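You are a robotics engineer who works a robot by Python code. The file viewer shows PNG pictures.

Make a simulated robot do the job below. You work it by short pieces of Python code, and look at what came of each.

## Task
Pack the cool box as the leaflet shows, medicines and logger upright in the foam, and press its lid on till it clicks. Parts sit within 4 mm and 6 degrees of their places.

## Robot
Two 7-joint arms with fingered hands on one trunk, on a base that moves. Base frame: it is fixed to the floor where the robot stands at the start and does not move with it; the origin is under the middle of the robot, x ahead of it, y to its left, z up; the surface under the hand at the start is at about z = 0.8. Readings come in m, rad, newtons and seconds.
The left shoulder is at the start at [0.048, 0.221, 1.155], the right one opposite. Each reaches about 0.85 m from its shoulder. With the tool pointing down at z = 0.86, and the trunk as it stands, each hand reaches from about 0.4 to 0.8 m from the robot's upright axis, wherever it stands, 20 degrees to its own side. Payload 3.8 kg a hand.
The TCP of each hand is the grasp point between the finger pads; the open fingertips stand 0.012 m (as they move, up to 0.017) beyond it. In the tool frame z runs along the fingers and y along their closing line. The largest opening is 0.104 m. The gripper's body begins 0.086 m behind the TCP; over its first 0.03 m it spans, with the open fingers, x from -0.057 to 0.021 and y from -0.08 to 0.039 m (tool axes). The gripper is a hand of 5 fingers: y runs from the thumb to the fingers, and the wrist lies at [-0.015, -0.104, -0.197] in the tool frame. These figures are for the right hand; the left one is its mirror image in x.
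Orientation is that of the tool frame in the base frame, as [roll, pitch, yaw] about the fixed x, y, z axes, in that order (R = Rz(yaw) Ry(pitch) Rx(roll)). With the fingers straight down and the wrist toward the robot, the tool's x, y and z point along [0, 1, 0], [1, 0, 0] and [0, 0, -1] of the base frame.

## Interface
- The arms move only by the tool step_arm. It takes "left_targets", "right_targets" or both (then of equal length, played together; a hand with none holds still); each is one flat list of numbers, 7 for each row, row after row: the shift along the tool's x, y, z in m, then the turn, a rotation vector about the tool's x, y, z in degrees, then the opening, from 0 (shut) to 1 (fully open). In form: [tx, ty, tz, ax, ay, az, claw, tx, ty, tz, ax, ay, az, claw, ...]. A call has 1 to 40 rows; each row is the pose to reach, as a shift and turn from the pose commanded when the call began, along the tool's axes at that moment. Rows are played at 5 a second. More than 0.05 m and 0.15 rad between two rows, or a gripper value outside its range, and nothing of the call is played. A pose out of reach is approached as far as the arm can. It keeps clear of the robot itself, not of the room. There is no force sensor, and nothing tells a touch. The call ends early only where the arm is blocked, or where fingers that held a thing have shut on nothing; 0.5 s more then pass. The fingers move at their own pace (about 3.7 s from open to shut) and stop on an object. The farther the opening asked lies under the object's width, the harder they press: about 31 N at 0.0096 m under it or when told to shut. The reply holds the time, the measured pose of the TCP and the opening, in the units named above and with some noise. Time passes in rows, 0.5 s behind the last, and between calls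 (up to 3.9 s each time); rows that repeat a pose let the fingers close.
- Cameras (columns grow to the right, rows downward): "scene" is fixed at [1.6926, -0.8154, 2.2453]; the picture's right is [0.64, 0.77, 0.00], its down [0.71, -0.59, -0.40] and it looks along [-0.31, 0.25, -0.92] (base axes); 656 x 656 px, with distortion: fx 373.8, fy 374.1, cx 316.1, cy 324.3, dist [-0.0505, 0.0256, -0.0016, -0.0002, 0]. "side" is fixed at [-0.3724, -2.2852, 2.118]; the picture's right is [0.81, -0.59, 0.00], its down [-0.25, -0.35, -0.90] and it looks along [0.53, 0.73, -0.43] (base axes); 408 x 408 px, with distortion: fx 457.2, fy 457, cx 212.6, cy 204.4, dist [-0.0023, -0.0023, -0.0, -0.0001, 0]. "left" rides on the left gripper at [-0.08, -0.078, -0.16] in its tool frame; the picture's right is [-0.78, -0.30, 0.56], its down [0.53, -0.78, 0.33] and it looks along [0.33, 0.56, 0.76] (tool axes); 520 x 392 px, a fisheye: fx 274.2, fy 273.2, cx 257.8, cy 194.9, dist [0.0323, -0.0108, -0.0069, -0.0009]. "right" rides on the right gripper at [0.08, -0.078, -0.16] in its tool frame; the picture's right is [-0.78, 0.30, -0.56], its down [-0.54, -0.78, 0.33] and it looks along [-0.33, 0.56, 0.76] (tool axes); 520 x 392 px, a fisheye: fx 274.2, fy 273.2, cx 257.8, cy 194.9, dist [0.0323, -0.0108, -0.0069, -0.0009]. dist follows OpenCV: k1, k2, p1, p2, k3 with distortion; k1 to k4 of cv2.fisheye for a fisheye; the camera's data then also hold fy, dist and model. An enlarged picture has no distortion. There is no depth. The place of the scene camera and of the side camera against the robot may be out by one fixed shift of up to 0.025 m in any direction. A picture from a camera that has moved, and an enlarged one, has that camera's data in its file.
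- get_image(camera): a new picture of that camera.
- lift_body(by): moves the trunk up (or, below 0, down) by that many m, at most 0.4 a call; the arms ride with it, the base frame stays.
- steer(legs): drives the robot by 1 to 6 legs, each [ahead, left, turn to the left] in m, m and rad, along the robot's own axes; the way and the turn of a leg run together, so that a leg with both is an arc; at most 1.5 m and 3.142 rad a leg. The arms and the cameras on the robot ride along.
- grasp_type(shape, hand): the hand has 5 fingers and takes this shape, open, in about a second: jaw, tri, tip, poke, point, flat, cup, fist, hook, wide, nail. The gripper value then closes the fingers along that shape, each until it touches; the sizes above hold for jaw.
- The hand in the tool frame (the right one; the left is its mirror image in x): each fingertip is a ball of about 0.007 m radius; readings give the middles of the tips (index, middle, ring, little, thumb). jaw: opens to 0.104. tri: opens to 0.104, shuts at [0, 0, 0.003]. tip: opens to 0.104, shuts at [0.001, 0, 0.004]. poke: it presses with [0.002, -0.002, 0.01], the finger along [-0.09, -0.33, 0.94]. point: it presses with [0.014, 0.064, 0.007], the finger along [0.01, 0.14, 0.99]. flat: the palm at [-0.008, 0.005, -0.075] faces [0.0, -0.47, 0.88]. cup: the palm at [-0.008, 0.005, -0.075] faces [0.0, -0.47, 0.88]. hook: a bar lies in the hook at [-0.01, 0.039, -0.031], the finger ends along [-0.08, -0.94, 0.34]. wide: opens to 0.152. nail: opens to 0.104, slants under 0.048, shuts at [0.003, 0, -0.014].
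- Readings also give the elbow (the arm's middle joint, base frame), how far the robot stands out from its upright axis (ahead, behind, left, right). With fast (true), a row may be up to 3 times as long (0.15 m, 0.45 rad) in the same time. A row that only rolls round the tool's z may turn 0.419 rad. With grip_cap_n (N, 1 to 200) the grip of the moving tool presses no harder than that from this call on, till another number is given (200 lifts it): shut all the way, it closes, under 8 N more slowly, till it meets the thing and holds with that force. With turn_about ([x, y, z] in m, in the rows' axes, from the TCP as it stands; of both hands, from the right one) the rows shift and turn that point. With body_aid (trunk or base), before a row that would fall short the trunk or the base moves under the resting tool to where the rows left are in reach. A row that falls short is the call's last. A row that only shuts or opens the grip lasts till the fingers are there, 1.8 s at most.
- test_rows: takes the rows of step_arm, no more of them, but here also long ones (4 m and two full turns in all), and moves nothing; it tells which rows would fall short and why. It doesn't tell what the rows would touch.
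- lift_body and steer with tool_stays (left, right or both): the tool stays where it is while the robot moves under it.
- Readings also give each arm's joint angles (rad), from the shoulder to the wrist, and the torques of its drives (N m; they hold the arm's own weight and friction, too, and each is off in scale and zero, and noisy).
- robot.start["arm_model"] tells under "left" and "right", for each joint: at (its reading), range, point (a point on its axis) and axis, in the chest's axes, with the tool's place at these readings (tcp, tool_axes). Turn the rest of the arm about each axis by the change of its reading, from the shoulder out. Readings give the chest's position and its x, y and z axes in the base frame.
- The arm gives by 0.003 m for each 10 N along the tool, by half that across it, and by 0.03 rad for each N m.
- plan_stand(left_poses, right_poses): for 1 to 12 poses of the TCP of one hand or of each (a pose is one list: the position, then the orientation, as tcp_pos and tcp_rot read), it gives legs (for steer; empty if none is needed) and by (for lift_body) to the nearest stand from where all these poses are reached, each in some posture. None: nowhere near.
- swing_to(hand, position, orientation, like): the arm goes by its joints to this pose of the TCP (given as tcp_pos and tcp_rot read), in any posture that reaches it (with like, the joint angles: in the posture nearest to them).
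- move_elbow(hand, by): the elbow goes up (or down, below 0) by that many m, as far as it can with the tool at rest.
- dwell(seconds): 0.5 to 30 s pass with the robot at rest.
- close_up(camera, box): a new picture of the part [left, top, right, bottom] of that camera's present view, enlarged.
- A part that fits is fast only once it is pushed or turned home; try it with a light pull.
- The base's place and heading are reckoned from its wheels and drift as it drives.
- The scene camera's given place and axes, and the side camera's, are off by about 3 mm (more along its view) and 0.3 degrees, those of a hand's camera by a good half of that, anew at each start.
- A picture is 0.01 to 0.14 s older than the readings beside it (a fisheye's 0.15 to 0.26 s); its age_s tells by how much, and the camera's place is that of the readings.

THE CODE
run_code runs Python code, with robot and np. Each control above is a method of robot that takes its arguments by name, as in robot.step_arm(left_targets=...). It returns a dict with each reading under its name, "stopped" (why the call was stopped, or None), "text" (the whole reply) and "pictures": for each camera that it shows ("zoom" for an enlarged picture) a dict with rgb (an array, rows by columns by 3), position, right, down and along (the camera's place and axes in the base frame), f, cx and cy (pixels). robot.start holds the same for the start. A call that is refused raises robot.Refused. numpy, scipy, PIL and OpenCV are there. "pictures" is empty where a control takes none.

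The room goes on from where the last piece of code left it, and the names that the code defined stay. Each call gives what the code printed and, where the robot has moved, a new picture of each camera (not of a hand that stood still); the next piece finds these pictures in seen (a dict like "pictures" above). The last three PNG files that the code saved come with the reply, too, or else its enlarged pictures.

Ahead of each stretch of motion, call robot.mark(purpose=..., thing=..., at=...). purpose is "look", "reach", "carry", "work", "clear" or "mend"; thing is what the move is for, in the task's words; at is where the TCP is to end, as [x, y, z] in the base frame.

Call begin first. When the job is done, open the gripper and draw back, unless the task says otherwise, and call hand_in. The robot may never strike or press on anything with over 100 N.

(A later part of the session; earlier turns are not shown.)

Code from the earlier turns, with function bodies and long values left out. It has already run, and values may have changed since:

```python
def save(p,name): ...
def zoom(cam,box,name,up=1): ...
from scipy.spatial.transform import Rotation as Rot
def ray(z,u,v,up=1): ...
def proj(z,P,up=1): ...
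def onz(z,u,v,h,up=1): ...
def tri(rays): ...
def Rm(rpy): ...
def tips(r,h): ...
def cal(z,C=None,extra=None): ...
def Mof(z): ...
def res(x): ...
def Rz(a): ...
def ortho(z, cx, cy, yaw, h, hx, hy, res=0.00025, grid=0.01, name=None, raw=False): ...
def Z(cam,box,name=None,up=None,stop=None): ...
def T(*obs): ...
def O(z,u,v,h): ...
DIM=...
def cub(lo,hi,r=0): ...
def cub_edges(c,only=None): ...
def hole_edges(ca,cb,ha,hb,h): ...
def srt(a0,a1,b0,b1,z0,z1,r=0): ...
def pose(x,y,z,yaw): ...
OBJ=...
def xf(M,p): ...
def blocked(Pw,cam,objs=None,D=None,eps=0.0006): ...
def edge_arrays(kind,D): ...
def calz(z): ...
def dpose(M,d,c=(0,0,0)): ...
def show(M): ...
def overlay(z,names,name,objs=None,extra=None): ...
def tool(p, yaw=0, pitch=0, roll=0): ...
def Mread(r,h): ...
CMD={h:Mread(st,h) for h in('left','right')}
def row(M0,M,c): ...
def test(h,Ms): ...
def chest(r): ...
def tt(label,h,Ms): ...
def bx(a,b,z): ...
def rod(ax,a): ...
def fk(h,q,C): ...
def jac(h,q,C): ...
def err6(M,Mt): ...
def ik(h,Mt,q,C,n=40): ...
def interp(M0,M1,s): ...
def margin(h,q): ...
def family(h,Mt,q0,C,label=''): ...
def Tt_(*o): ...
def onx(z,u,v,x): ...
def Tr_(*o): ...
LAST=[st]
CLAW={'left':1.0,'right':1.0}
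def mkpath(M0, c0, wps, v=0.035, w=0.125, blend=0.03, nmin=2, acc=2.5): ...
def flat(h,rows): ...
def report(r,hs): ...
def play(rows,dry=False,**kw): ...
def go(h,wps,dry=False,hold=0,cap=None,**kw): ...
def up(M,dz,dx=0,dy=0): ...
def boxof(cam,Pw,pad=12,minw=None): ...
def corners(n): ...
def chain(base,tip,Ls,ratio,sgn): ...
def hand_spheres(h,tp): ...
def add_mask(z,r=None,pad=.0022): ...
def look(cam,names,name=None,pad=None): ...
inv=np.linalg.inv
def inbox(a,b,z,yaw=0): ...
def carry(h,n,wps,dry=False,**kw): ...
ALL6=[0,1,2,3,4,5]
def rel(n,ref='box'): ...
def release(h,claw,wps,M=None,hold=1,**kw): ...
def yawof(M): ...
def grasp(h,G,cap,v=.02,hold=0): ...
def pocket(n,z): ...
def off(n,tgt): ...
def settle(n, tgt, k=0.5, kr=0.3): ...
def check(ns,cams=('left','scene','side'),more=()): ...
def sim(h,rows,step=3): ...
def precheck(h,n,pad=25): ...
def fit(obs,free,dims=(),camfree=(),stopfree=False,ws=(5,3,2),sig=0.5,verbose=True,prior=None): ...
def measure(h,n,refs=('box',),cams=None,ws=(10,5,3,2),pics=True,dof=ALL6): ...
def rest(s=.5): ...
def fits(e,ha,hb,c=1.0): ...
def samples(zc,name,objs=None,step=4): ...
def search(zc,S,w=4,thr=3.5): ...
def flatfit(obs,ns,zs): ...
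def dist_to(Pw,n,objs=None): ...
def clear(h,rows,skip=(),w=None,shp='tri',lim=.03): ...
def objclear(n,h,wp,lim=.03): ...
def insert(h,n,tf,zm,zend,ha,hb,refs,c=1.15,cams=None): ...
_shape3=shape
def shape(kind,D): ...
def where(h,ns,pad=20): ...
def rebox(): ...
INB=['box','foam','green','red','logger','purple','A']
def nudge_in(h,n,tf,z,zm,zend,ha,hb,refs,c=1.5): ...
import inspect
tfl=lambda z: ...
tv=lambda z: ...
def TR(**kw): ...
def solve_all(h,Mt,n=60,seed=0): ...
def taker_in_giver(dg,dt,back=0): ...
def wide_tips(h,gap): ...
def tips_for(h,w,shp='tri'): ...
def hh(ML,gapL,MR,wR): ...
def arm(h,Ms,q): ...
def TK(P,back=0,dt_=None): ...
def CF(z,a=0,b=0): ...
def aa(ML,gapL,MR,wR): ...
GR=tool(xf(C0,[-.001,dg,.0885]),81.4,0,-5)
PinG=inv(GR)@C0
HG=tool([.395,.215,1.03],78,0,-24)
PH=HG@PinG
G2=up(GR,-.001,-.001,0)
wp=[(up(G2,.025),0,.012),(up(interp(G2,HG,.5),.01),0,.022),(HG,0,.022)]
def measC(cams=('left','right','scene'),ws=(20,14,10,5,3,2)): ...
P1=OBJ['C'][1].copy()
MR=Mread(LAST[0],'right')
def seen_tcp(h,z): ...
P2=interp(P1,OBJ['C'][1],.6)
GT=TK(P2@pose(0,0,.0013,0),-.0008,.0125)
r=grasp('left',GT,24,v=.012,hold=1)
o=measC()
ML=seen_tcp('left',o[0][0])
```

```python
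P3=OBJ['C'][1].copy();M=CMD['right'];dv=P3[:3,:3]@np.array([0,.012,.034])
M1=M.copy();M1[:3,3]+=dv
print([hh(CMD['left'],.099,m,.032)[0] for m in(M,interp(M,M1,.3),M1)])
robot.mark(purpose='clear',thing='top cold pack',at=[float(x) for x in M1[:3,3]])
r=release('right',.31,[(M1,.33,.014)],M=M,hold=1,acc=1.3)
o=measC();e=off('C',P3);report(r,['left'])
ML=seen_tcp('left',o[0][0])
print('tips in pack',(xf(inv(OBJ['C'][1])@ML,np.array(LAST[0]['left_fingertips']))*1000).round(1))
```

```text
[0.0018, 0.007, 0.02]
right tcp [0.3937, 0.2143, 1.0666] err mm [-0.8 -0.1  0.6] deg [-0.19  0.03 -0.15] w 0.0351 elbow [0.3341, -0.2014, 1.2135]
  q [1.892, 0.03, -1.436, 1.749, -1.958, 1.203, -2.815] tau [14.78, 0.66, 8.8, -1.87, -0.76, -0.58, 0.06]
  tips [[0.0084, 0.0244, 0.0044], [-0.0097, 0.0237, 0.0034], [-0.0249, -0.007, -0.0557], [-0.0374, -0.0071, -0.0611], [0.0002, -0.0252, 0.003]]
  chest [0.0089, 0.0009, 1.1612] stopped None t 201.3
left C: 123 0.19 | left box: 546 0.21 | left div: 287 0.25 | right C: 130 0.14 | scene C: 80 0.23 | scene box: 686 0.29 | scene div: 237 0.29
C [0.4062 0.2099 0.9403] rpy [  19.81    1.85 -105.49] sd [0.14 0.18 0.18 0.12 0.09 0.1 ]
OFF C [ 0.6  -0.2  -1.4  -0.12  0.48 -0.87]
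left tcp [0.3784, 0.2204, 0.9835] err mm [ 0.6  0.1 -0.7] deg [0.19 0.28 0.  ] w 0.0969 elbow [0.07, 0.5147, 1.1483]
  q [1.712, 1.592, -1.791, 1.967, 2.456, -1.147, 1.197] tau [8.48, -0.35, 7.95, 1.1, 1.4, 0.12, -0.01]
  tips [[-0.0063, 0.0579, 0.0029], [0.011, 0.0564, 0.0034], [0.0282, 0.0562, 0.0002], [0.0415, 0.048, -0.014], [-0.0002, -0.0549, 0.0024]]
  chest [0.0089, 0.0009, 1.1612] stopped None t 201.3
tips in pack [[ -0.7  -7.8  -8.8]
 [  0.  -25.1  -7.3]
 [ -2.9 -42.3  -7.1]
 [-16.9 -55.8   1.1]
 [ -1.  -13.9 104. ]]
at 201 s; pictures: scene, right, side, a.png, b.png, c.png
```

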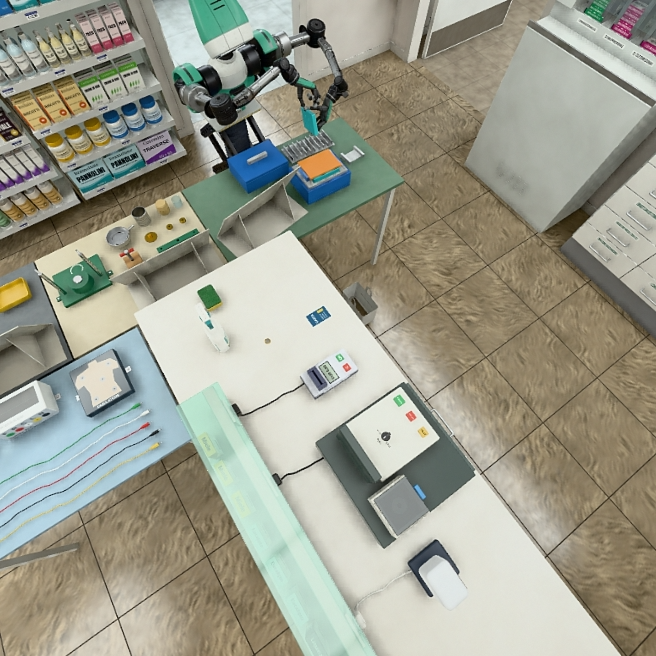

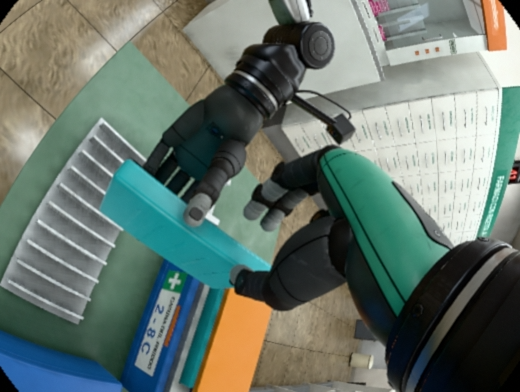

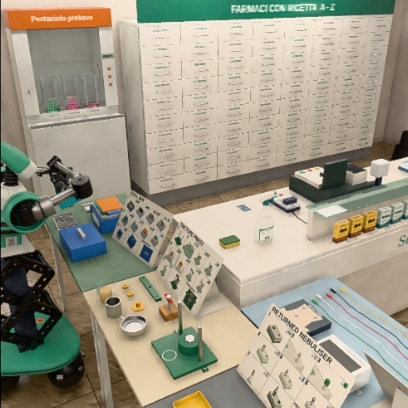

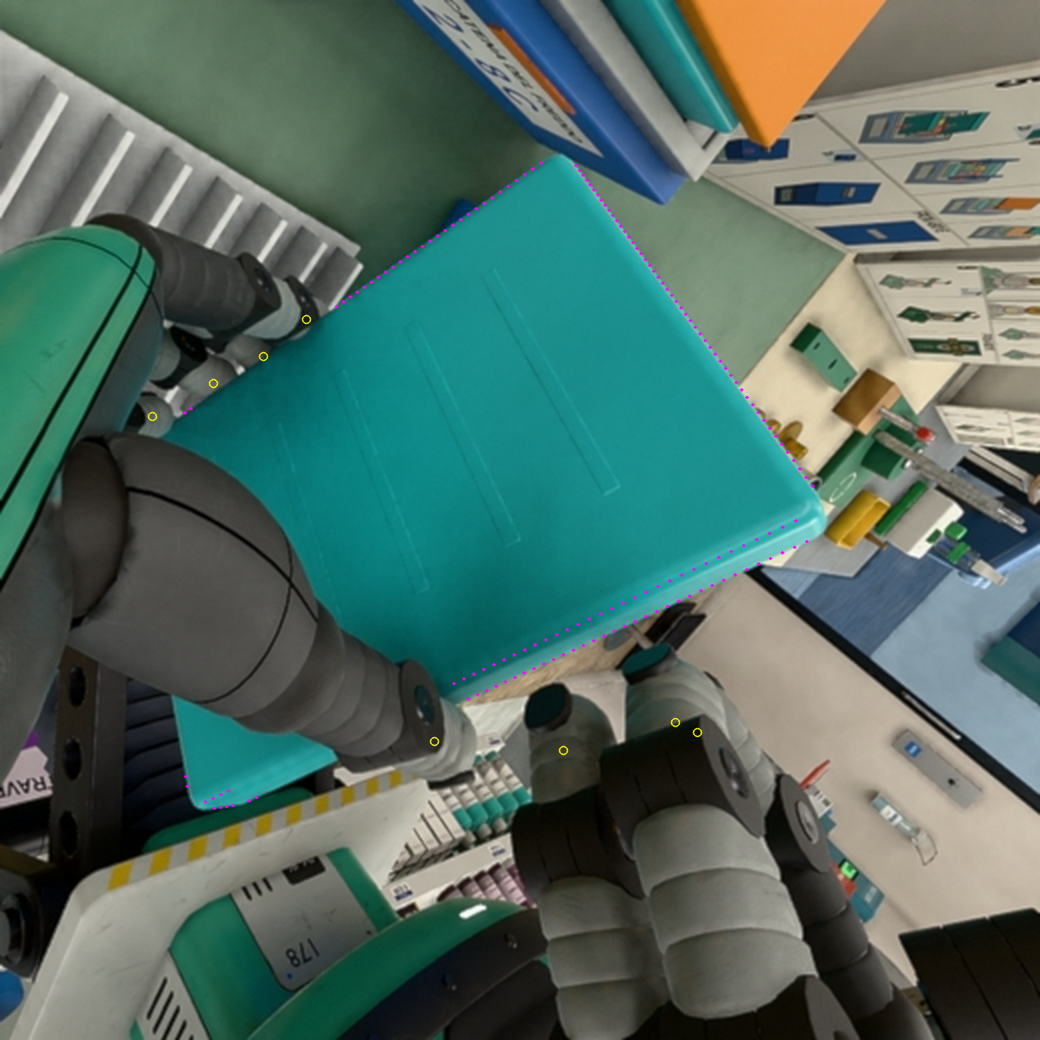

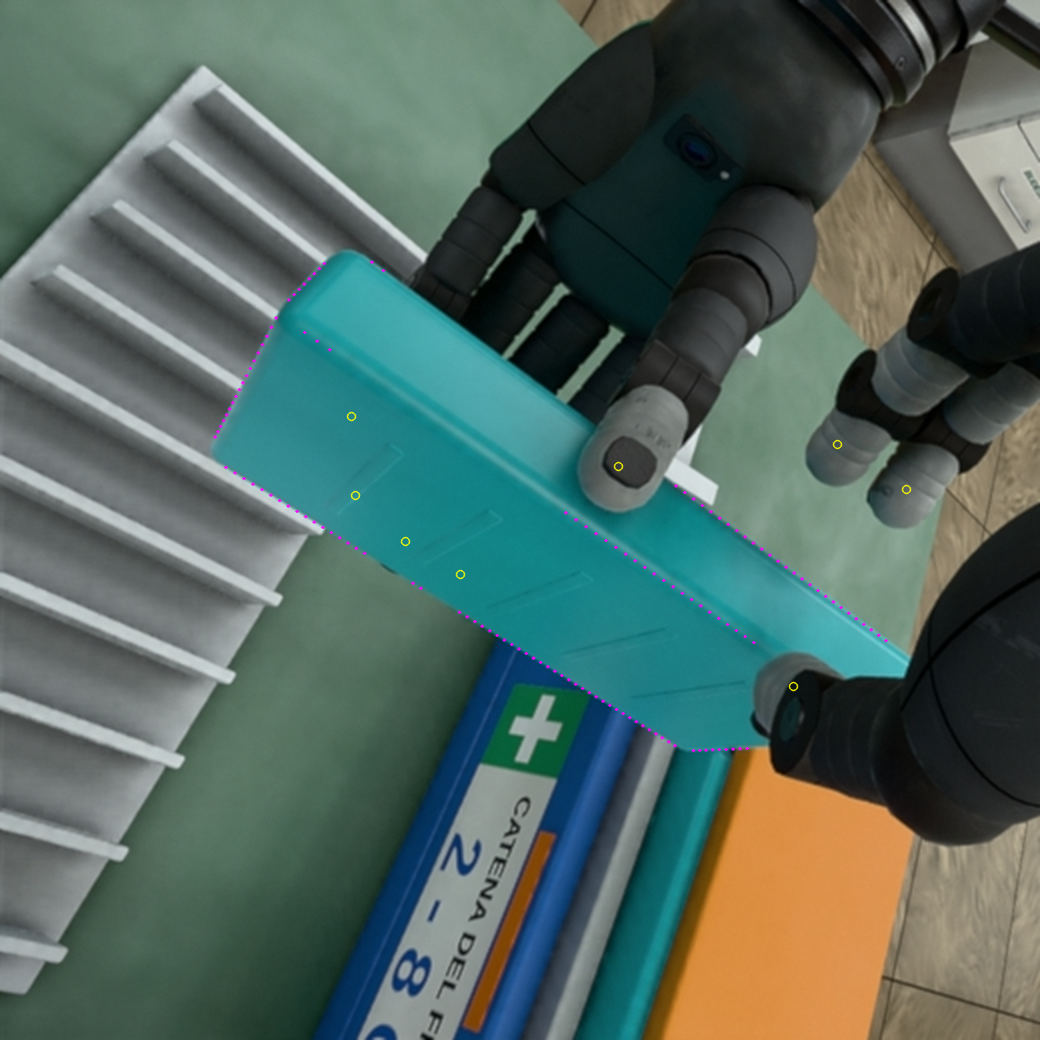

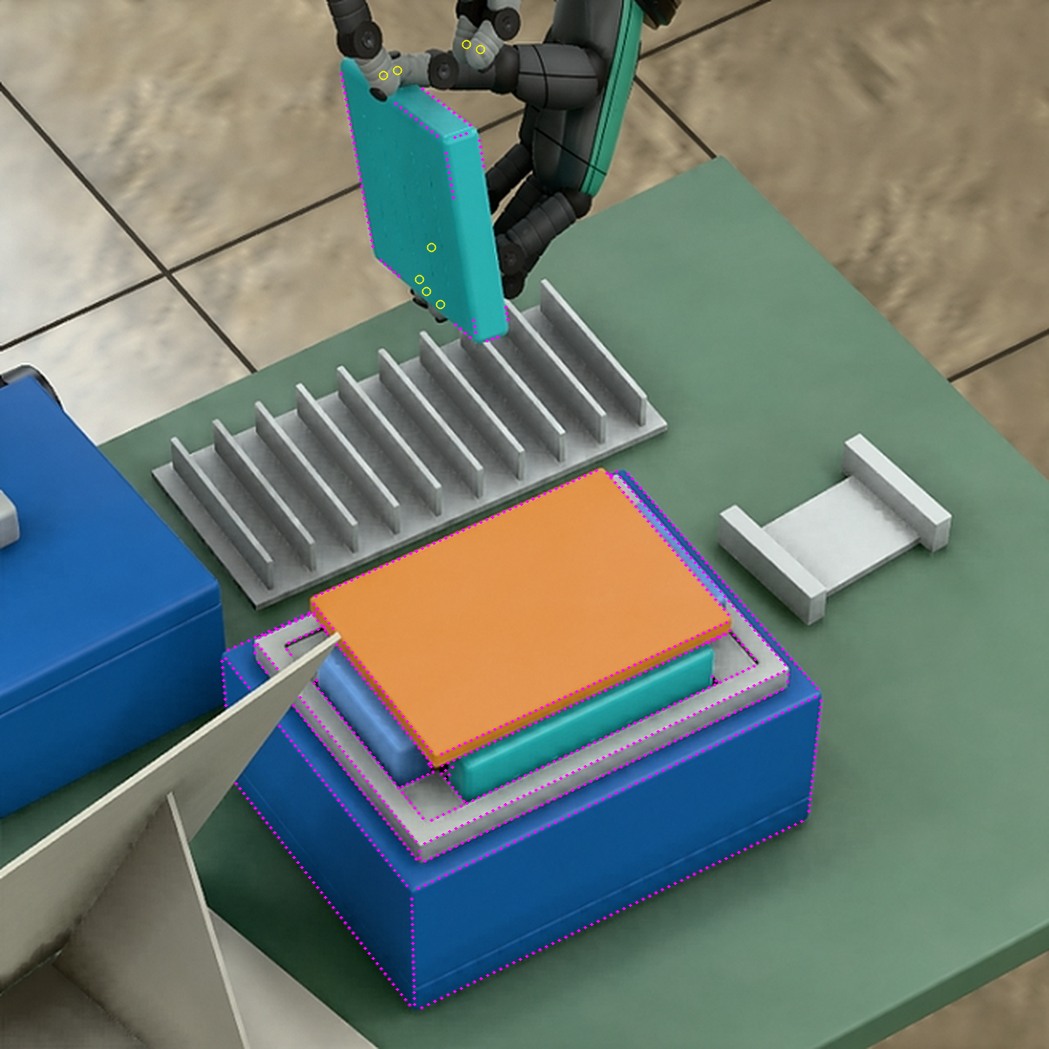

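```python
P4=OBJ['C'][1].copy();Gi=inv(P4)@CMD['left']
M=CMD['right'];M2=M.copy();M2[:3,3]+=P4[:3,:3]@np.array([.06,.004,.008])
PARK=tool([.39,-.37,1.04],50)
rowsR=mkpath(M,CLAW['right'],[(M2,.35,.03),(PARK,.45,.042)],acc=2)
TE=CF(.953)@Gi;T0=CMD['left']
Tm=interp(T0,TE,.65);Tm[:3,3]=[.50,.175,1.01]
Tn=interp(T0,TE,1.0);Tn[:3,3]+=[-.012,.006,.015]
rowsL=[(T0,0)]*3+mkpath(T0,0,[(Tm,0),(Tn,0),(TE,0,.01)],w=.10)
rowsL+=[rowsL[-1]]
n=max(len(rowsL),len(rowsR));print(len(rowsL),len(rowsR))
print([aa(rowsL[min(i,len(rowsL)-1)][0],.1,rowsR[min(i,len(rowsR)-1)][0],.036) for i in range(0,n)])
clear('right',rowsR,lim=.1);clear('left',rowsL,w=.1,shp='wide',skip=('C',),lim=.05)
objclear('C','left',[(m@inv(Gi),) for m in(Tm,Tn,TE)],lim=.06)
play({'left':rowsL,'right':rowsR},dry=True)
print(arm('right',[M2,PARK],LAST[0]['right_joint angles']))
```

```text
27 17
[0.0208, 0.0237, 0.0377, 0.0632, 0.0954, 0.1274, 0.1591, 0.1929, 0.228, 0.2641, 0.3011, 0.3387, 0.3769, 0.4151, 0.4537, 0.4804, 0.4772, 0.4575, 0.438, 0.4194, 0.4017, 0.3862, 0.376, 0.3704, 0.3685, 0.3678, 0.3678]
clear {'C': (0.0147, 1, [8.0, 24.0, 4.0])}
clear {'E': (0.0379, 25, [0.0, -57.0, 2.0]), 'div': (0.0268, 25, [11.0, 57.0, 4.0]), 'A': (0.0361, 26, [11.0, 57.0, 4.0]), 'green': (0.046, 25, [0.0, -57.0, 2.0]), 'red': (0.0479, 25, [-6.0, 57.0, 3.0]), 'logger': (0.048, 26, [11.0, 57.0, 4.0])}
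objclear 18 {'div': (0.0243, 17), 'E': (0.0337, 17), 'box': (0.0548, 9), 'D': (0.0344, 17), 'green': (0.0376, 17), 'logger': (0.0419, 17), 'red': (0.0379, 17), 'A': (0.0336, 17), 'B': (0.0342, 17), 'purple': (0.0421, 17)}
27 rows: right hand would fall short: row 10, 11, 12, 13, 14, 15, 16, 17, 18, 19, 20, 21, 22, 23, 24, 25, 26, 27 (row 10: joint 7 at its end (1 is at the shoulder); short by 0.041 m and 0.052 rad; another posture of the arm reaches the last pose; with body_aid the robot looks for a place from which the rows are in reach)
[(np.float64(0.2), [2.13, 0.23, -1.59, 1.97, -1.8, 1.03, -2.72], [0.31, -0.26, 1.28]), (np.float64(-0.73), [2.19, 1.76, -1.76, 2.02, -1.17, 1.33, -3.73], [0.03, -0.51, 1.14])]
at 201 s; pictures: scene, side
```

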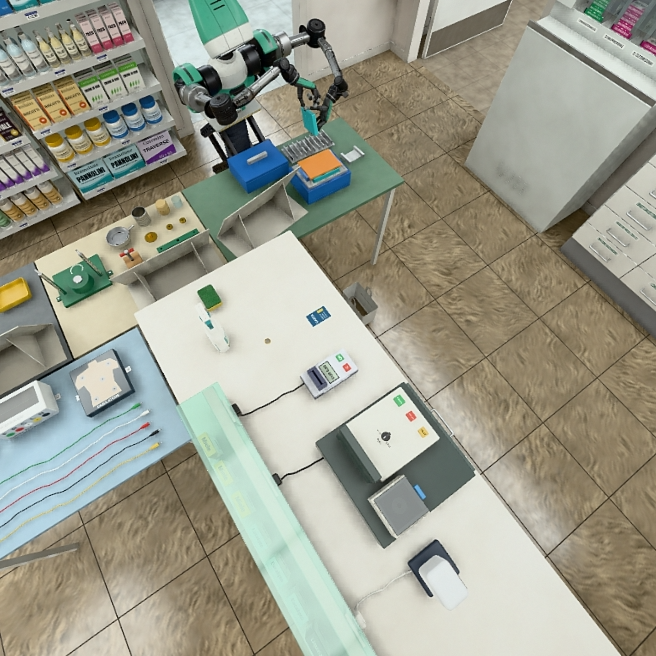

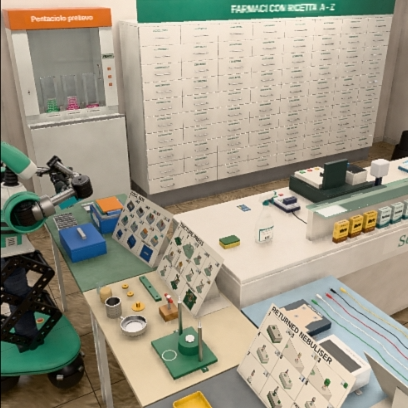

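```python
PARK=tool([.44,-.42,1.04],3,0,-20)
rowsR=mkpath(M,CLAW['right'],[(M2,.35,.03),(PARK,.45,.042)],acc=2)
print(arm('right',[M2,PARK],LAST[0]['right_joint angles']))
dmin=[aa(rowsL[min(i,len(rowsL)-1)][0],.1,rowsR[min(i,len(rowsR)-1)][0],.036) for i in range(0,n)];print(min(dmin))
clear('right',rowsR,lim=.15)
robot.mark(purpose='carry',thing='top cold pack',at=[float(x) for x in (CF(.929)@Gi)[:3,3]])
r=play({'left':rowsL,'right':rowsR})
OBJ['C'][1]=CMD['left']@inv(Gi)
o=measure('left','C',refs=('box','div'),ws=(24,14,10,5,3,2))
def offC(z=.9287):
    F=inv(inbox(0,0,z,0))@CF(z);M=inv(inbox(0,0,z,0))@OBJ['C'][1]@inv(F)
    e=np.r_[M[:3,3]*1000,Rot.from_matrix(M[:3,:3]).as_euler('xyz',degrees=True)];print('C underside in box',e.round(2));return e
e=offC(.953)
```

```text
[(np.float64(0.2), [2.13, 0.23, -1.59, 1.97, -1.8, 1.03, -2.72], [0.31, -0.26, 1.28]), (np.float64(0.04), [2.15, 1.68, -1.76, 2.22, -2.02, 1.36, -2.76], [0.05, -0.52, 1.15])]
0.0208
clear {'C': (0.0147, 0, [8.0, 24.0, 4.0]), 'lid': (0.1499, 9, [-0.0, -28.0, 3.0])}
left tcp [0.5962, 0.1237, 0.968] err mm [2.1 1.8 1.2] deg [ 0.22  0.2  -0.06] w 0.0966 elbow [0.2768, 0.3967, 1.1969]
  q [1.908, 0.75, -1.801, 1.712, 1.196, -1.035, 0.967] tau [17.67, -1.52, 9.05, -1.13, -0.68, 0.66, 0.07]
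  tips [[-0.0055, 0.0572, 0.0028], [0.011, 0.0551, 0.0038], [0.0267, 0.0556, 0.0019], [0.0415, 0.048, -0.014], [-0.0002, -0.0549, 0.0024]]
right tcp [0.4398, -0.42, 1.0409] err mm [-0.2  0.   0.9] deg [0.05 0.14 0.17] w 0.0458 elbow [0.0413, -0.5139, 1.1626]
  q [1.724, 1.686, -1.344, 2.215, -1.99, 1.321, -2.754] tau [7.65, -0.22, 7.95, -0.81, -0.76, -0.59, 0.12]
  tips [[0.008, 0.0298, 0.0049], [-0.0099, 0.03, 0.0044], [-0.0249, -0.007, -0.0557], [-0.0374, -0.0071, -0.0611], [-0.0003, -0.0313, 0.0036]]
  chest [0.0082, -0.0002, 1.1607] stopped None t 207.1
left C: 119 0.31 | left box: 380 0.19 | left div: 154 0.23 | left box: 312 0.20 | left div: 116 0.26 | scene C: 170 0.23 | scene box: 751 0.39 | scene div: 223 0.25
C [0.6427 0.1028 0.9596] rpy [-56.4   87.65 115.49] sd [0.11 0.12 0.22 0.15 0.21 0.1 ]
C underside in box [-1.    1.77 -2.29  1.96  1.3  -0.46]
at 207 s; pictures: scene, right, left, side, a.png, b.png
```

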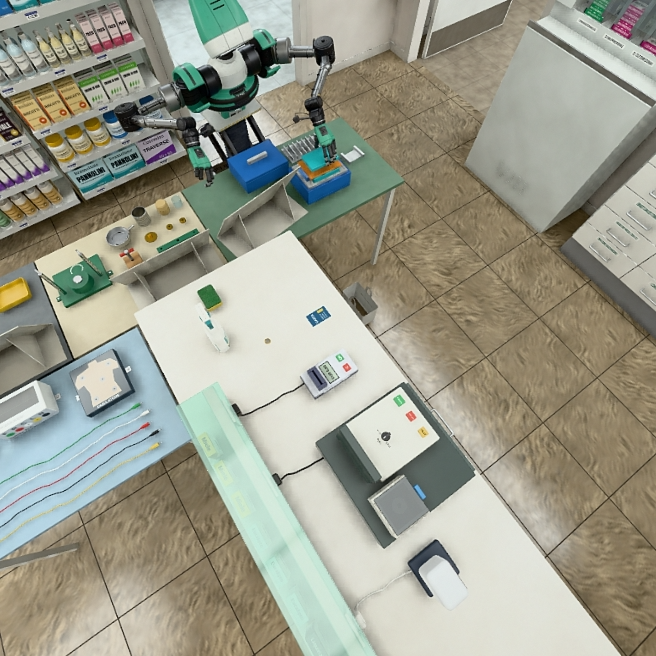

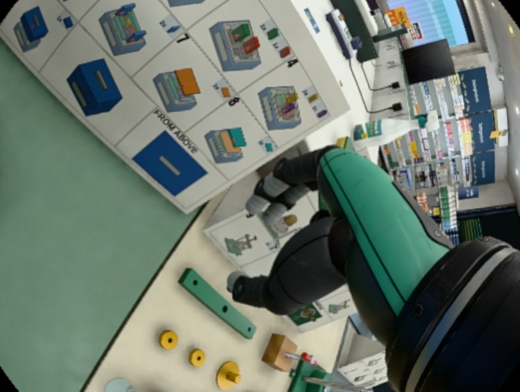

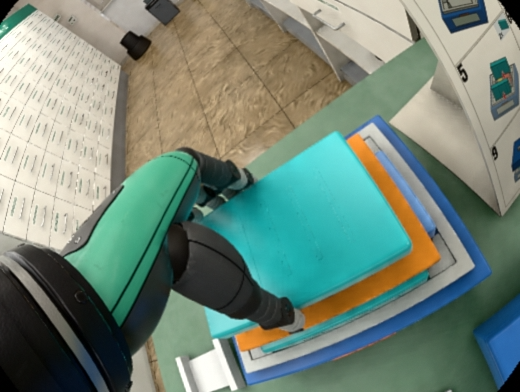

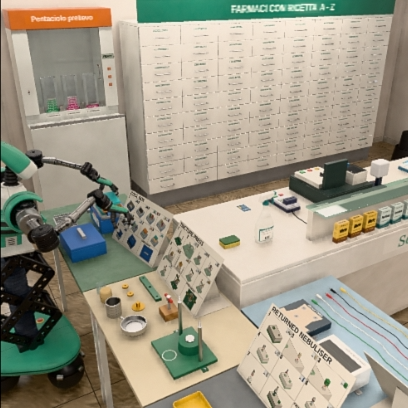

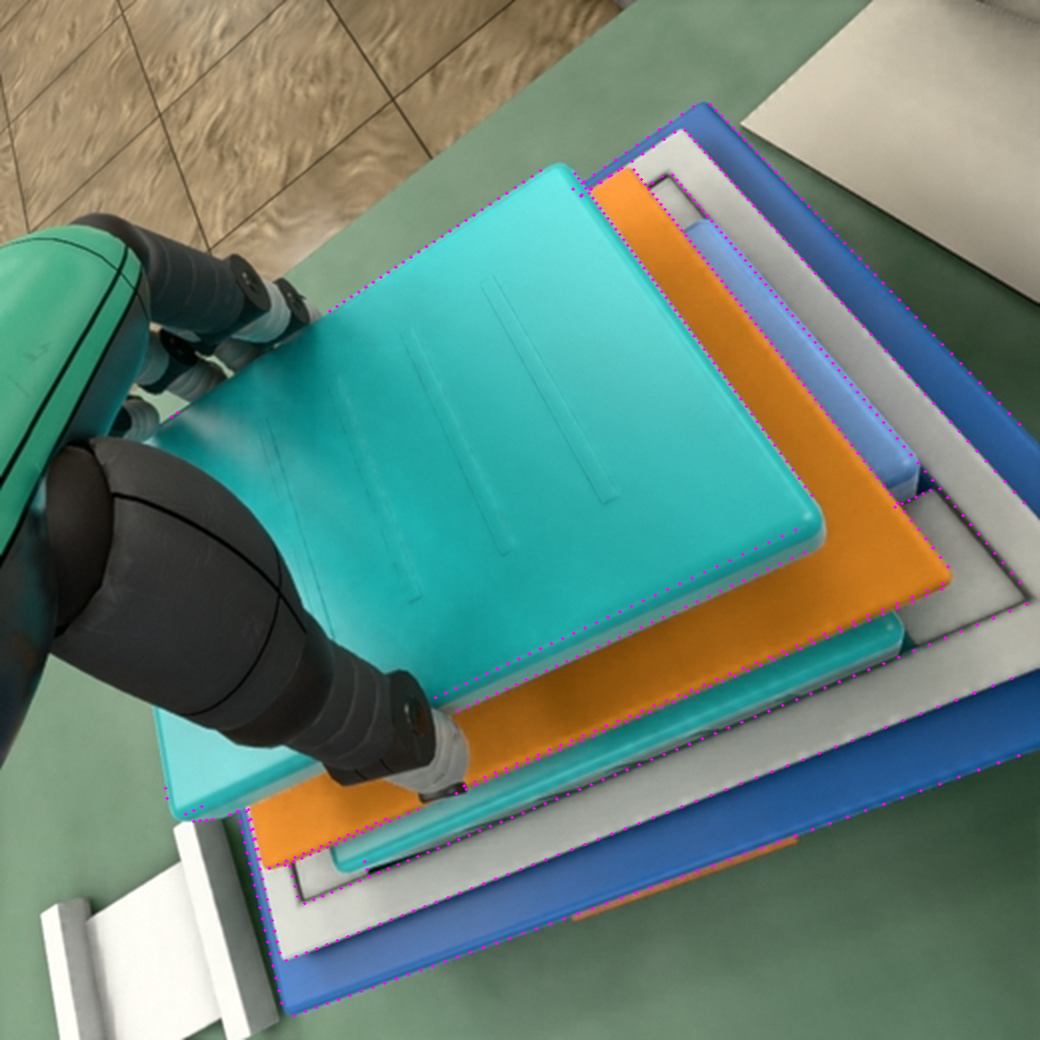

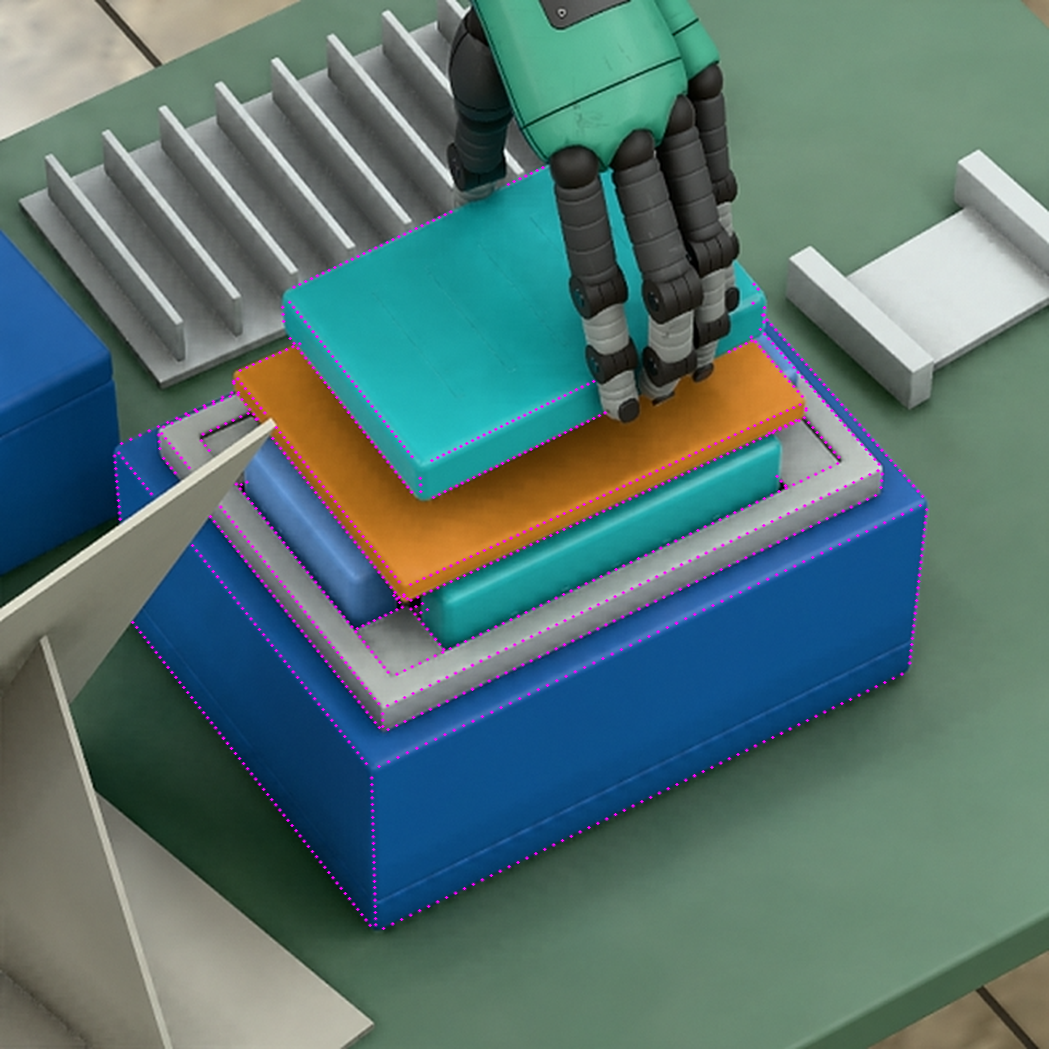

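```python
h='left'
OBJ['C'][1]=interp(up(CF(.953),-.0023),OBJ['C'][1],.75)
r=carry(h,'C',[(CF(.938),.008),(CF(.931),.004)],acc=1.5)
o=measure('left','C',refs=('box','div'),ws=(14,10,5,3,2));e=offC()
```

```text
left tcp [0.5953, 0.1201, 0.9465] err mm [ 0.9 -0.8 -0.3] deg [0.2  0.19 0.12] w 0.0964 elbow [0.2763, 0.4, 1.1854]
  q [1.864, 0.764, -1.808, 1.726, 1.138, -0.986, 1.018] tau [17.31, -1.35, 9.18, -1.12, -0.72, 0.72, 0.01]
  tips [[-0.0055, 0.0572, 0.0028], [0.011, 0.0551, 0.0038], [0.0267, 0.0556, 0.0019], [0.0415, 0.048, -0.014], [-0.0002, -0.0549, 0.0024]]
  chest [0.0083, -0.0002, 1.1607] stopped None t 208.6
left C: 116 0.07 | left box: 344 0.20 | left div: 124 0.19 | left box: 332 0.25 | left div: 114 0.24 | scene C: 166 0.27 | scene box: 762 0.27 | scene div: 210 0.21
C [0.6428 0.1017 0.9407] rpy [-50.69  89.23 121.51] sd [0.1  0.12 0.19 0.12 0.2  0.09]
C underside in box [-0.65  0.18  2.45  0.6   0.49 -0.16]
at 209 s; pictures: scene, left, side, a.png, b.png
```

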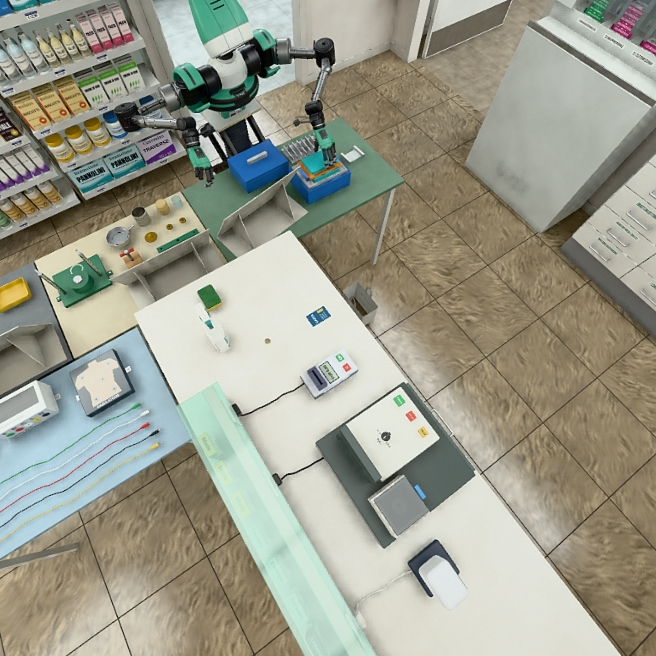

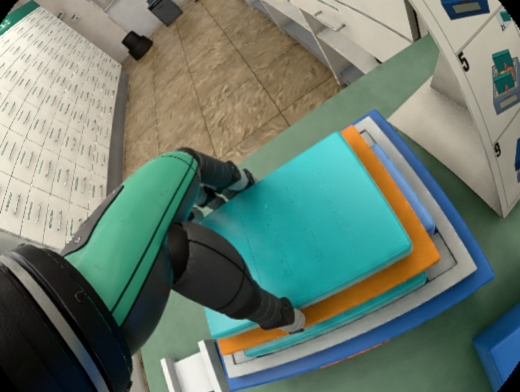

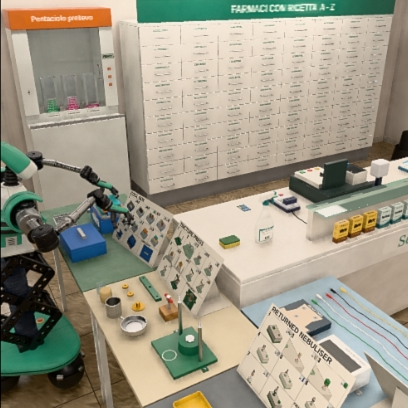

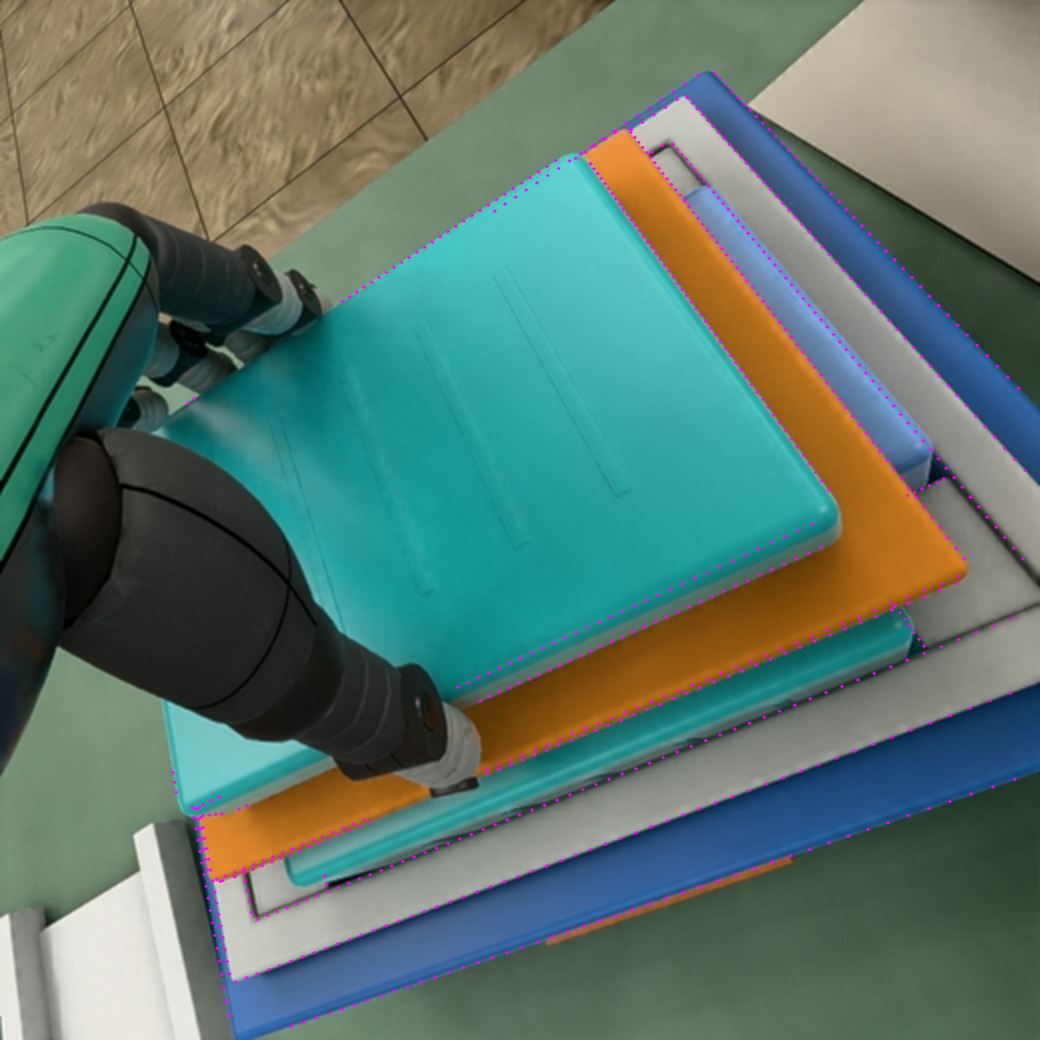

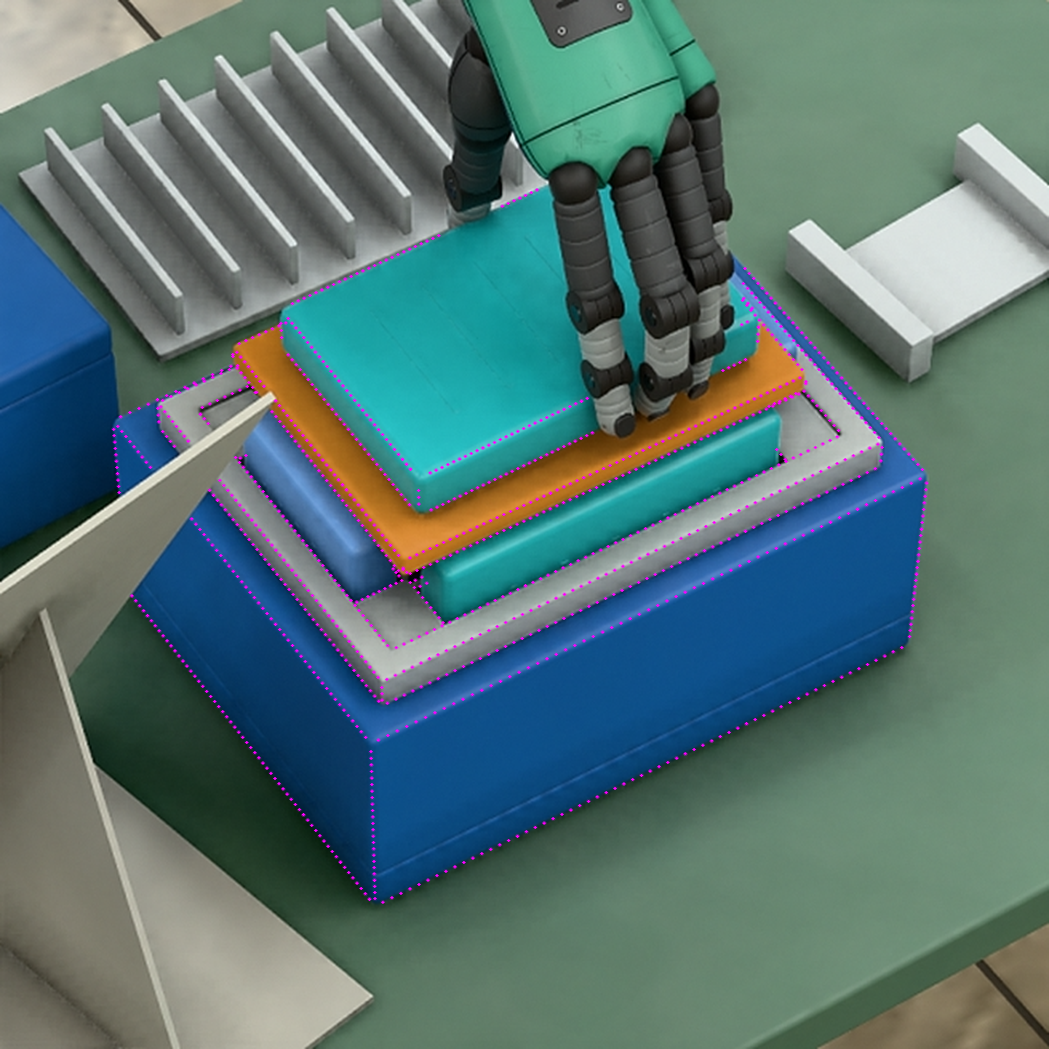

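```python
M=up(CMD[h],-.0022,.0004,0)
robot.mark(purpose='clear',thing='top cold pack',at=[float(x) for x in up(M,.035)[:3,3]])
r=release(h,.77,[(up(M,.012),.77,.010),(up(M,.035),.75,.018)],M=M,hold=1,acc=1.3)
OBJ['C'][1]=CF(.9287)
o=check(['C'],cams=('left','scene'),more=('div',));e=offC();INB.append('C');rebox()
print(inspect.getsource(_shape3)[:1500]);print(shape('lid',DIM))
```

```text
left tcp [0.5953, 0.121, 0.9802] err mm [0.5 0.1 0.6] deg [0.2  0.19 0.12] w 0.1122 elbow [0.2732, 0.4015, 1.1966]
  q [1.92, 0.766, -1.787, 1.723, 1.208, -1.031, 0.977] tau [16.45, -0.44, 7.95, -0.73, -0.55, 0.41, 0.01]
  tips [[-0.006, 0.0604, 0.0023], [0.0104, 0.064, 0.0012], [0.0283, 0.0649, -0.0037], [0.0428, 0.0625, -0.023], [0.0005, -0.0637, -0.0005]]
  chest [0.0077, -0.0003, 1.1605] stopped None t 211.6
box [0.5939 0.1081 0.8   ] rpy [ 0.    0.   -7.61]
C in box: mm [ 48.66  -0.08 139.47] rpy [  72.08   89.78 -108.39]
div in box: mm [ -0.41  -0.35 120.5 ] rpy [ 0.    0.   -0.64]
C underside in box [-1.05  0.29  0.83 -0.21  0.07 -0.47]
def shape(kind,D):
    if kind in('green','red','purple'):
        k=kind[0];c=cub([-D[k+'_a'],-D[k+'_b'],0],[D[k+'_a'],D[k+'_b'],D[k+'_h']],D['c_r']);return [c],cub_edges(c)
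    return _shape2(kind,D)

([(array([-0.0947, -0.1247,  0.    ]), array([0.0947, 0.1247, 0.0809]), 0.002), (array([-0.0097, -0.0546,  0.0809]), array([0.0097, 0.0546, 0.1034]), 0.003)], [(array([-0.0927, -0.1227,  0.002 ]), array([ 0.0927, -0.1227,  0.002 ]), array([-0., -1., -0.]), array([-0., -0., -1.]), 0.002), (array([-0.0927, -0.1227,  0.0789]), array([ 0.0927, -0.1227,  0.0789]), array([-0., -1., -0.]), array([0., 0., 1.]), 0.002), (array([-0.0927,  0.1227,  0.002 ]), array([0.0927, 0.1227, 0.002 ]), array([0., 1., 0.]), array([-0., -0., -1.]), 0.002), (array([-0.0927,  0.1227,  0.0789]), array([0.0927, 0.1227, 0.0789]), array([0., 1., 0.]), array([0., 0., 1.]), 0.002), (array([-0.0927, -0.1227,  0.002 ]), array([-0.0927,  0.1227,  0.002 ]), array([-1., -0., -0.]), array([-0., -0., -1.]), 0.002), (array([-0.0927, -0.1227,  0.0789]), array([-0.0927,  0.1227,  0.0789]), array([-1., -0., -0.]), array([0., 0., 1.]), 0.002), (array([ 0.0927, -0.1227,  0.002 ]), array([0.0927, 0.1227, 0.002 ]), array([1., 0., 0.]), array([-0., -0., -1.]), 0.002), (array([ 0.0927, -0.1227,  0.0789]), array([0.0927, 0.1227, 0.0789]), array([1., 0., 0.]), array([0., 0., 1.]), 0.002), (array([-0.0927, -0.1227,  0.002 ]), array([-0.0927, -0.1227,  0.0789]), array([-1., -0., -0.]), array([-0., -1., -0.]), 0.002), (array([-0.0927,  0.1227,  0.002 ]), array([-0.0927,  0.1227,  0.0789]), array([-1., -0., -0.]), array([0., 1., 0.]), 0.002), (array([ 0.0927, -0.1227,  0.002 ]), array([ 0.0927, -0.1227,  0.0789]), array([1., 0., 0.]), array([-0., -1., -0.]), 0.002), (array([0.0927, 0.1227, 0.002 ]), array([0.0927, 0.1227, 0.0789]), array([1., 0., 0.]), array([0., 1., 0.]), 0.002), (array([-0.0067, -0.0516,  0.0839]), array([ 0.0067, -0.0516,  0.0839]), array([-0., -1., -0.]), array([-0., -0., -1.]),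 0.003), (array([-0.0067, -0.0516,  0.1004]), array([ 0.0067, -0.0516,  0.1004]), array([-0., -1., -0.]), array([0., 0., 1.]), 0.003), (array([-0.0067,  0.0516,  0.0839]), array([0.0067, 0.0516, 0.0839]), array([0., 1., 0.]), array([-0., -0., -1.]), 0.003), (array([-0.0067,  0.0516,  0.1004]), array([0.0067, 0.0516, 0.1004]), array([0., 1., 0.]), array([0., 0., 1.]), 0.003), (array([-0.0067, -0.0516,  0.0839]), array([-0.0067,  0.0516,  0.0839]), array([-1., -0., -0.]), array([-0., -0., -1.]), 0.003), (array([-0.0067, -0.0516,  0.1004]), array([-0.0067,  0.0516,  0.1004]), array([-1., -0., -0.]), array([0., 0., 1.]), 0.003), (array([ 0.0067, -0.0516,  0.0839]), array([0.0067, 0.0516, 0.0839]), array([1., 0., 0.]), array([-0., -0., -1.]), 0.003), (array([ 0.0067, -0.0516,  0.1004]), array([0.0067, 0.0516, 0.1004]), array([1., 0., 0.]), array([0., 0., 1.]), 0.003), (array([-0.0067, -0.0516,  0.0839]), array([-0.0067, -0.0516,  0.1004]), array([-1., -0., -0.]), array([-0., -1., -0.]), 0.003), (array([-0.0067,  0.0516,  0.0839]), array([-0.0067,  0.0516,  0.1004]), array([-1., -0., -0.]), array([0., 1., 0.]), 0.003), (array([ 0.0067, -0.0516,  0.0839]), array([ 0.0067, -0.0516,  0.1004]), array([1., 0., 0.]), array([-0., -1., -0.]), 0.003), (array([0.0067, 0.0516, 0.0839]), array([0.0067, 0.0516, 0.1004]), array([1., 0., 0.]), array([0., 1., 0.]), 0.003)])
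at 212 s; pictures: scene, left, side, a.png, b.png
```

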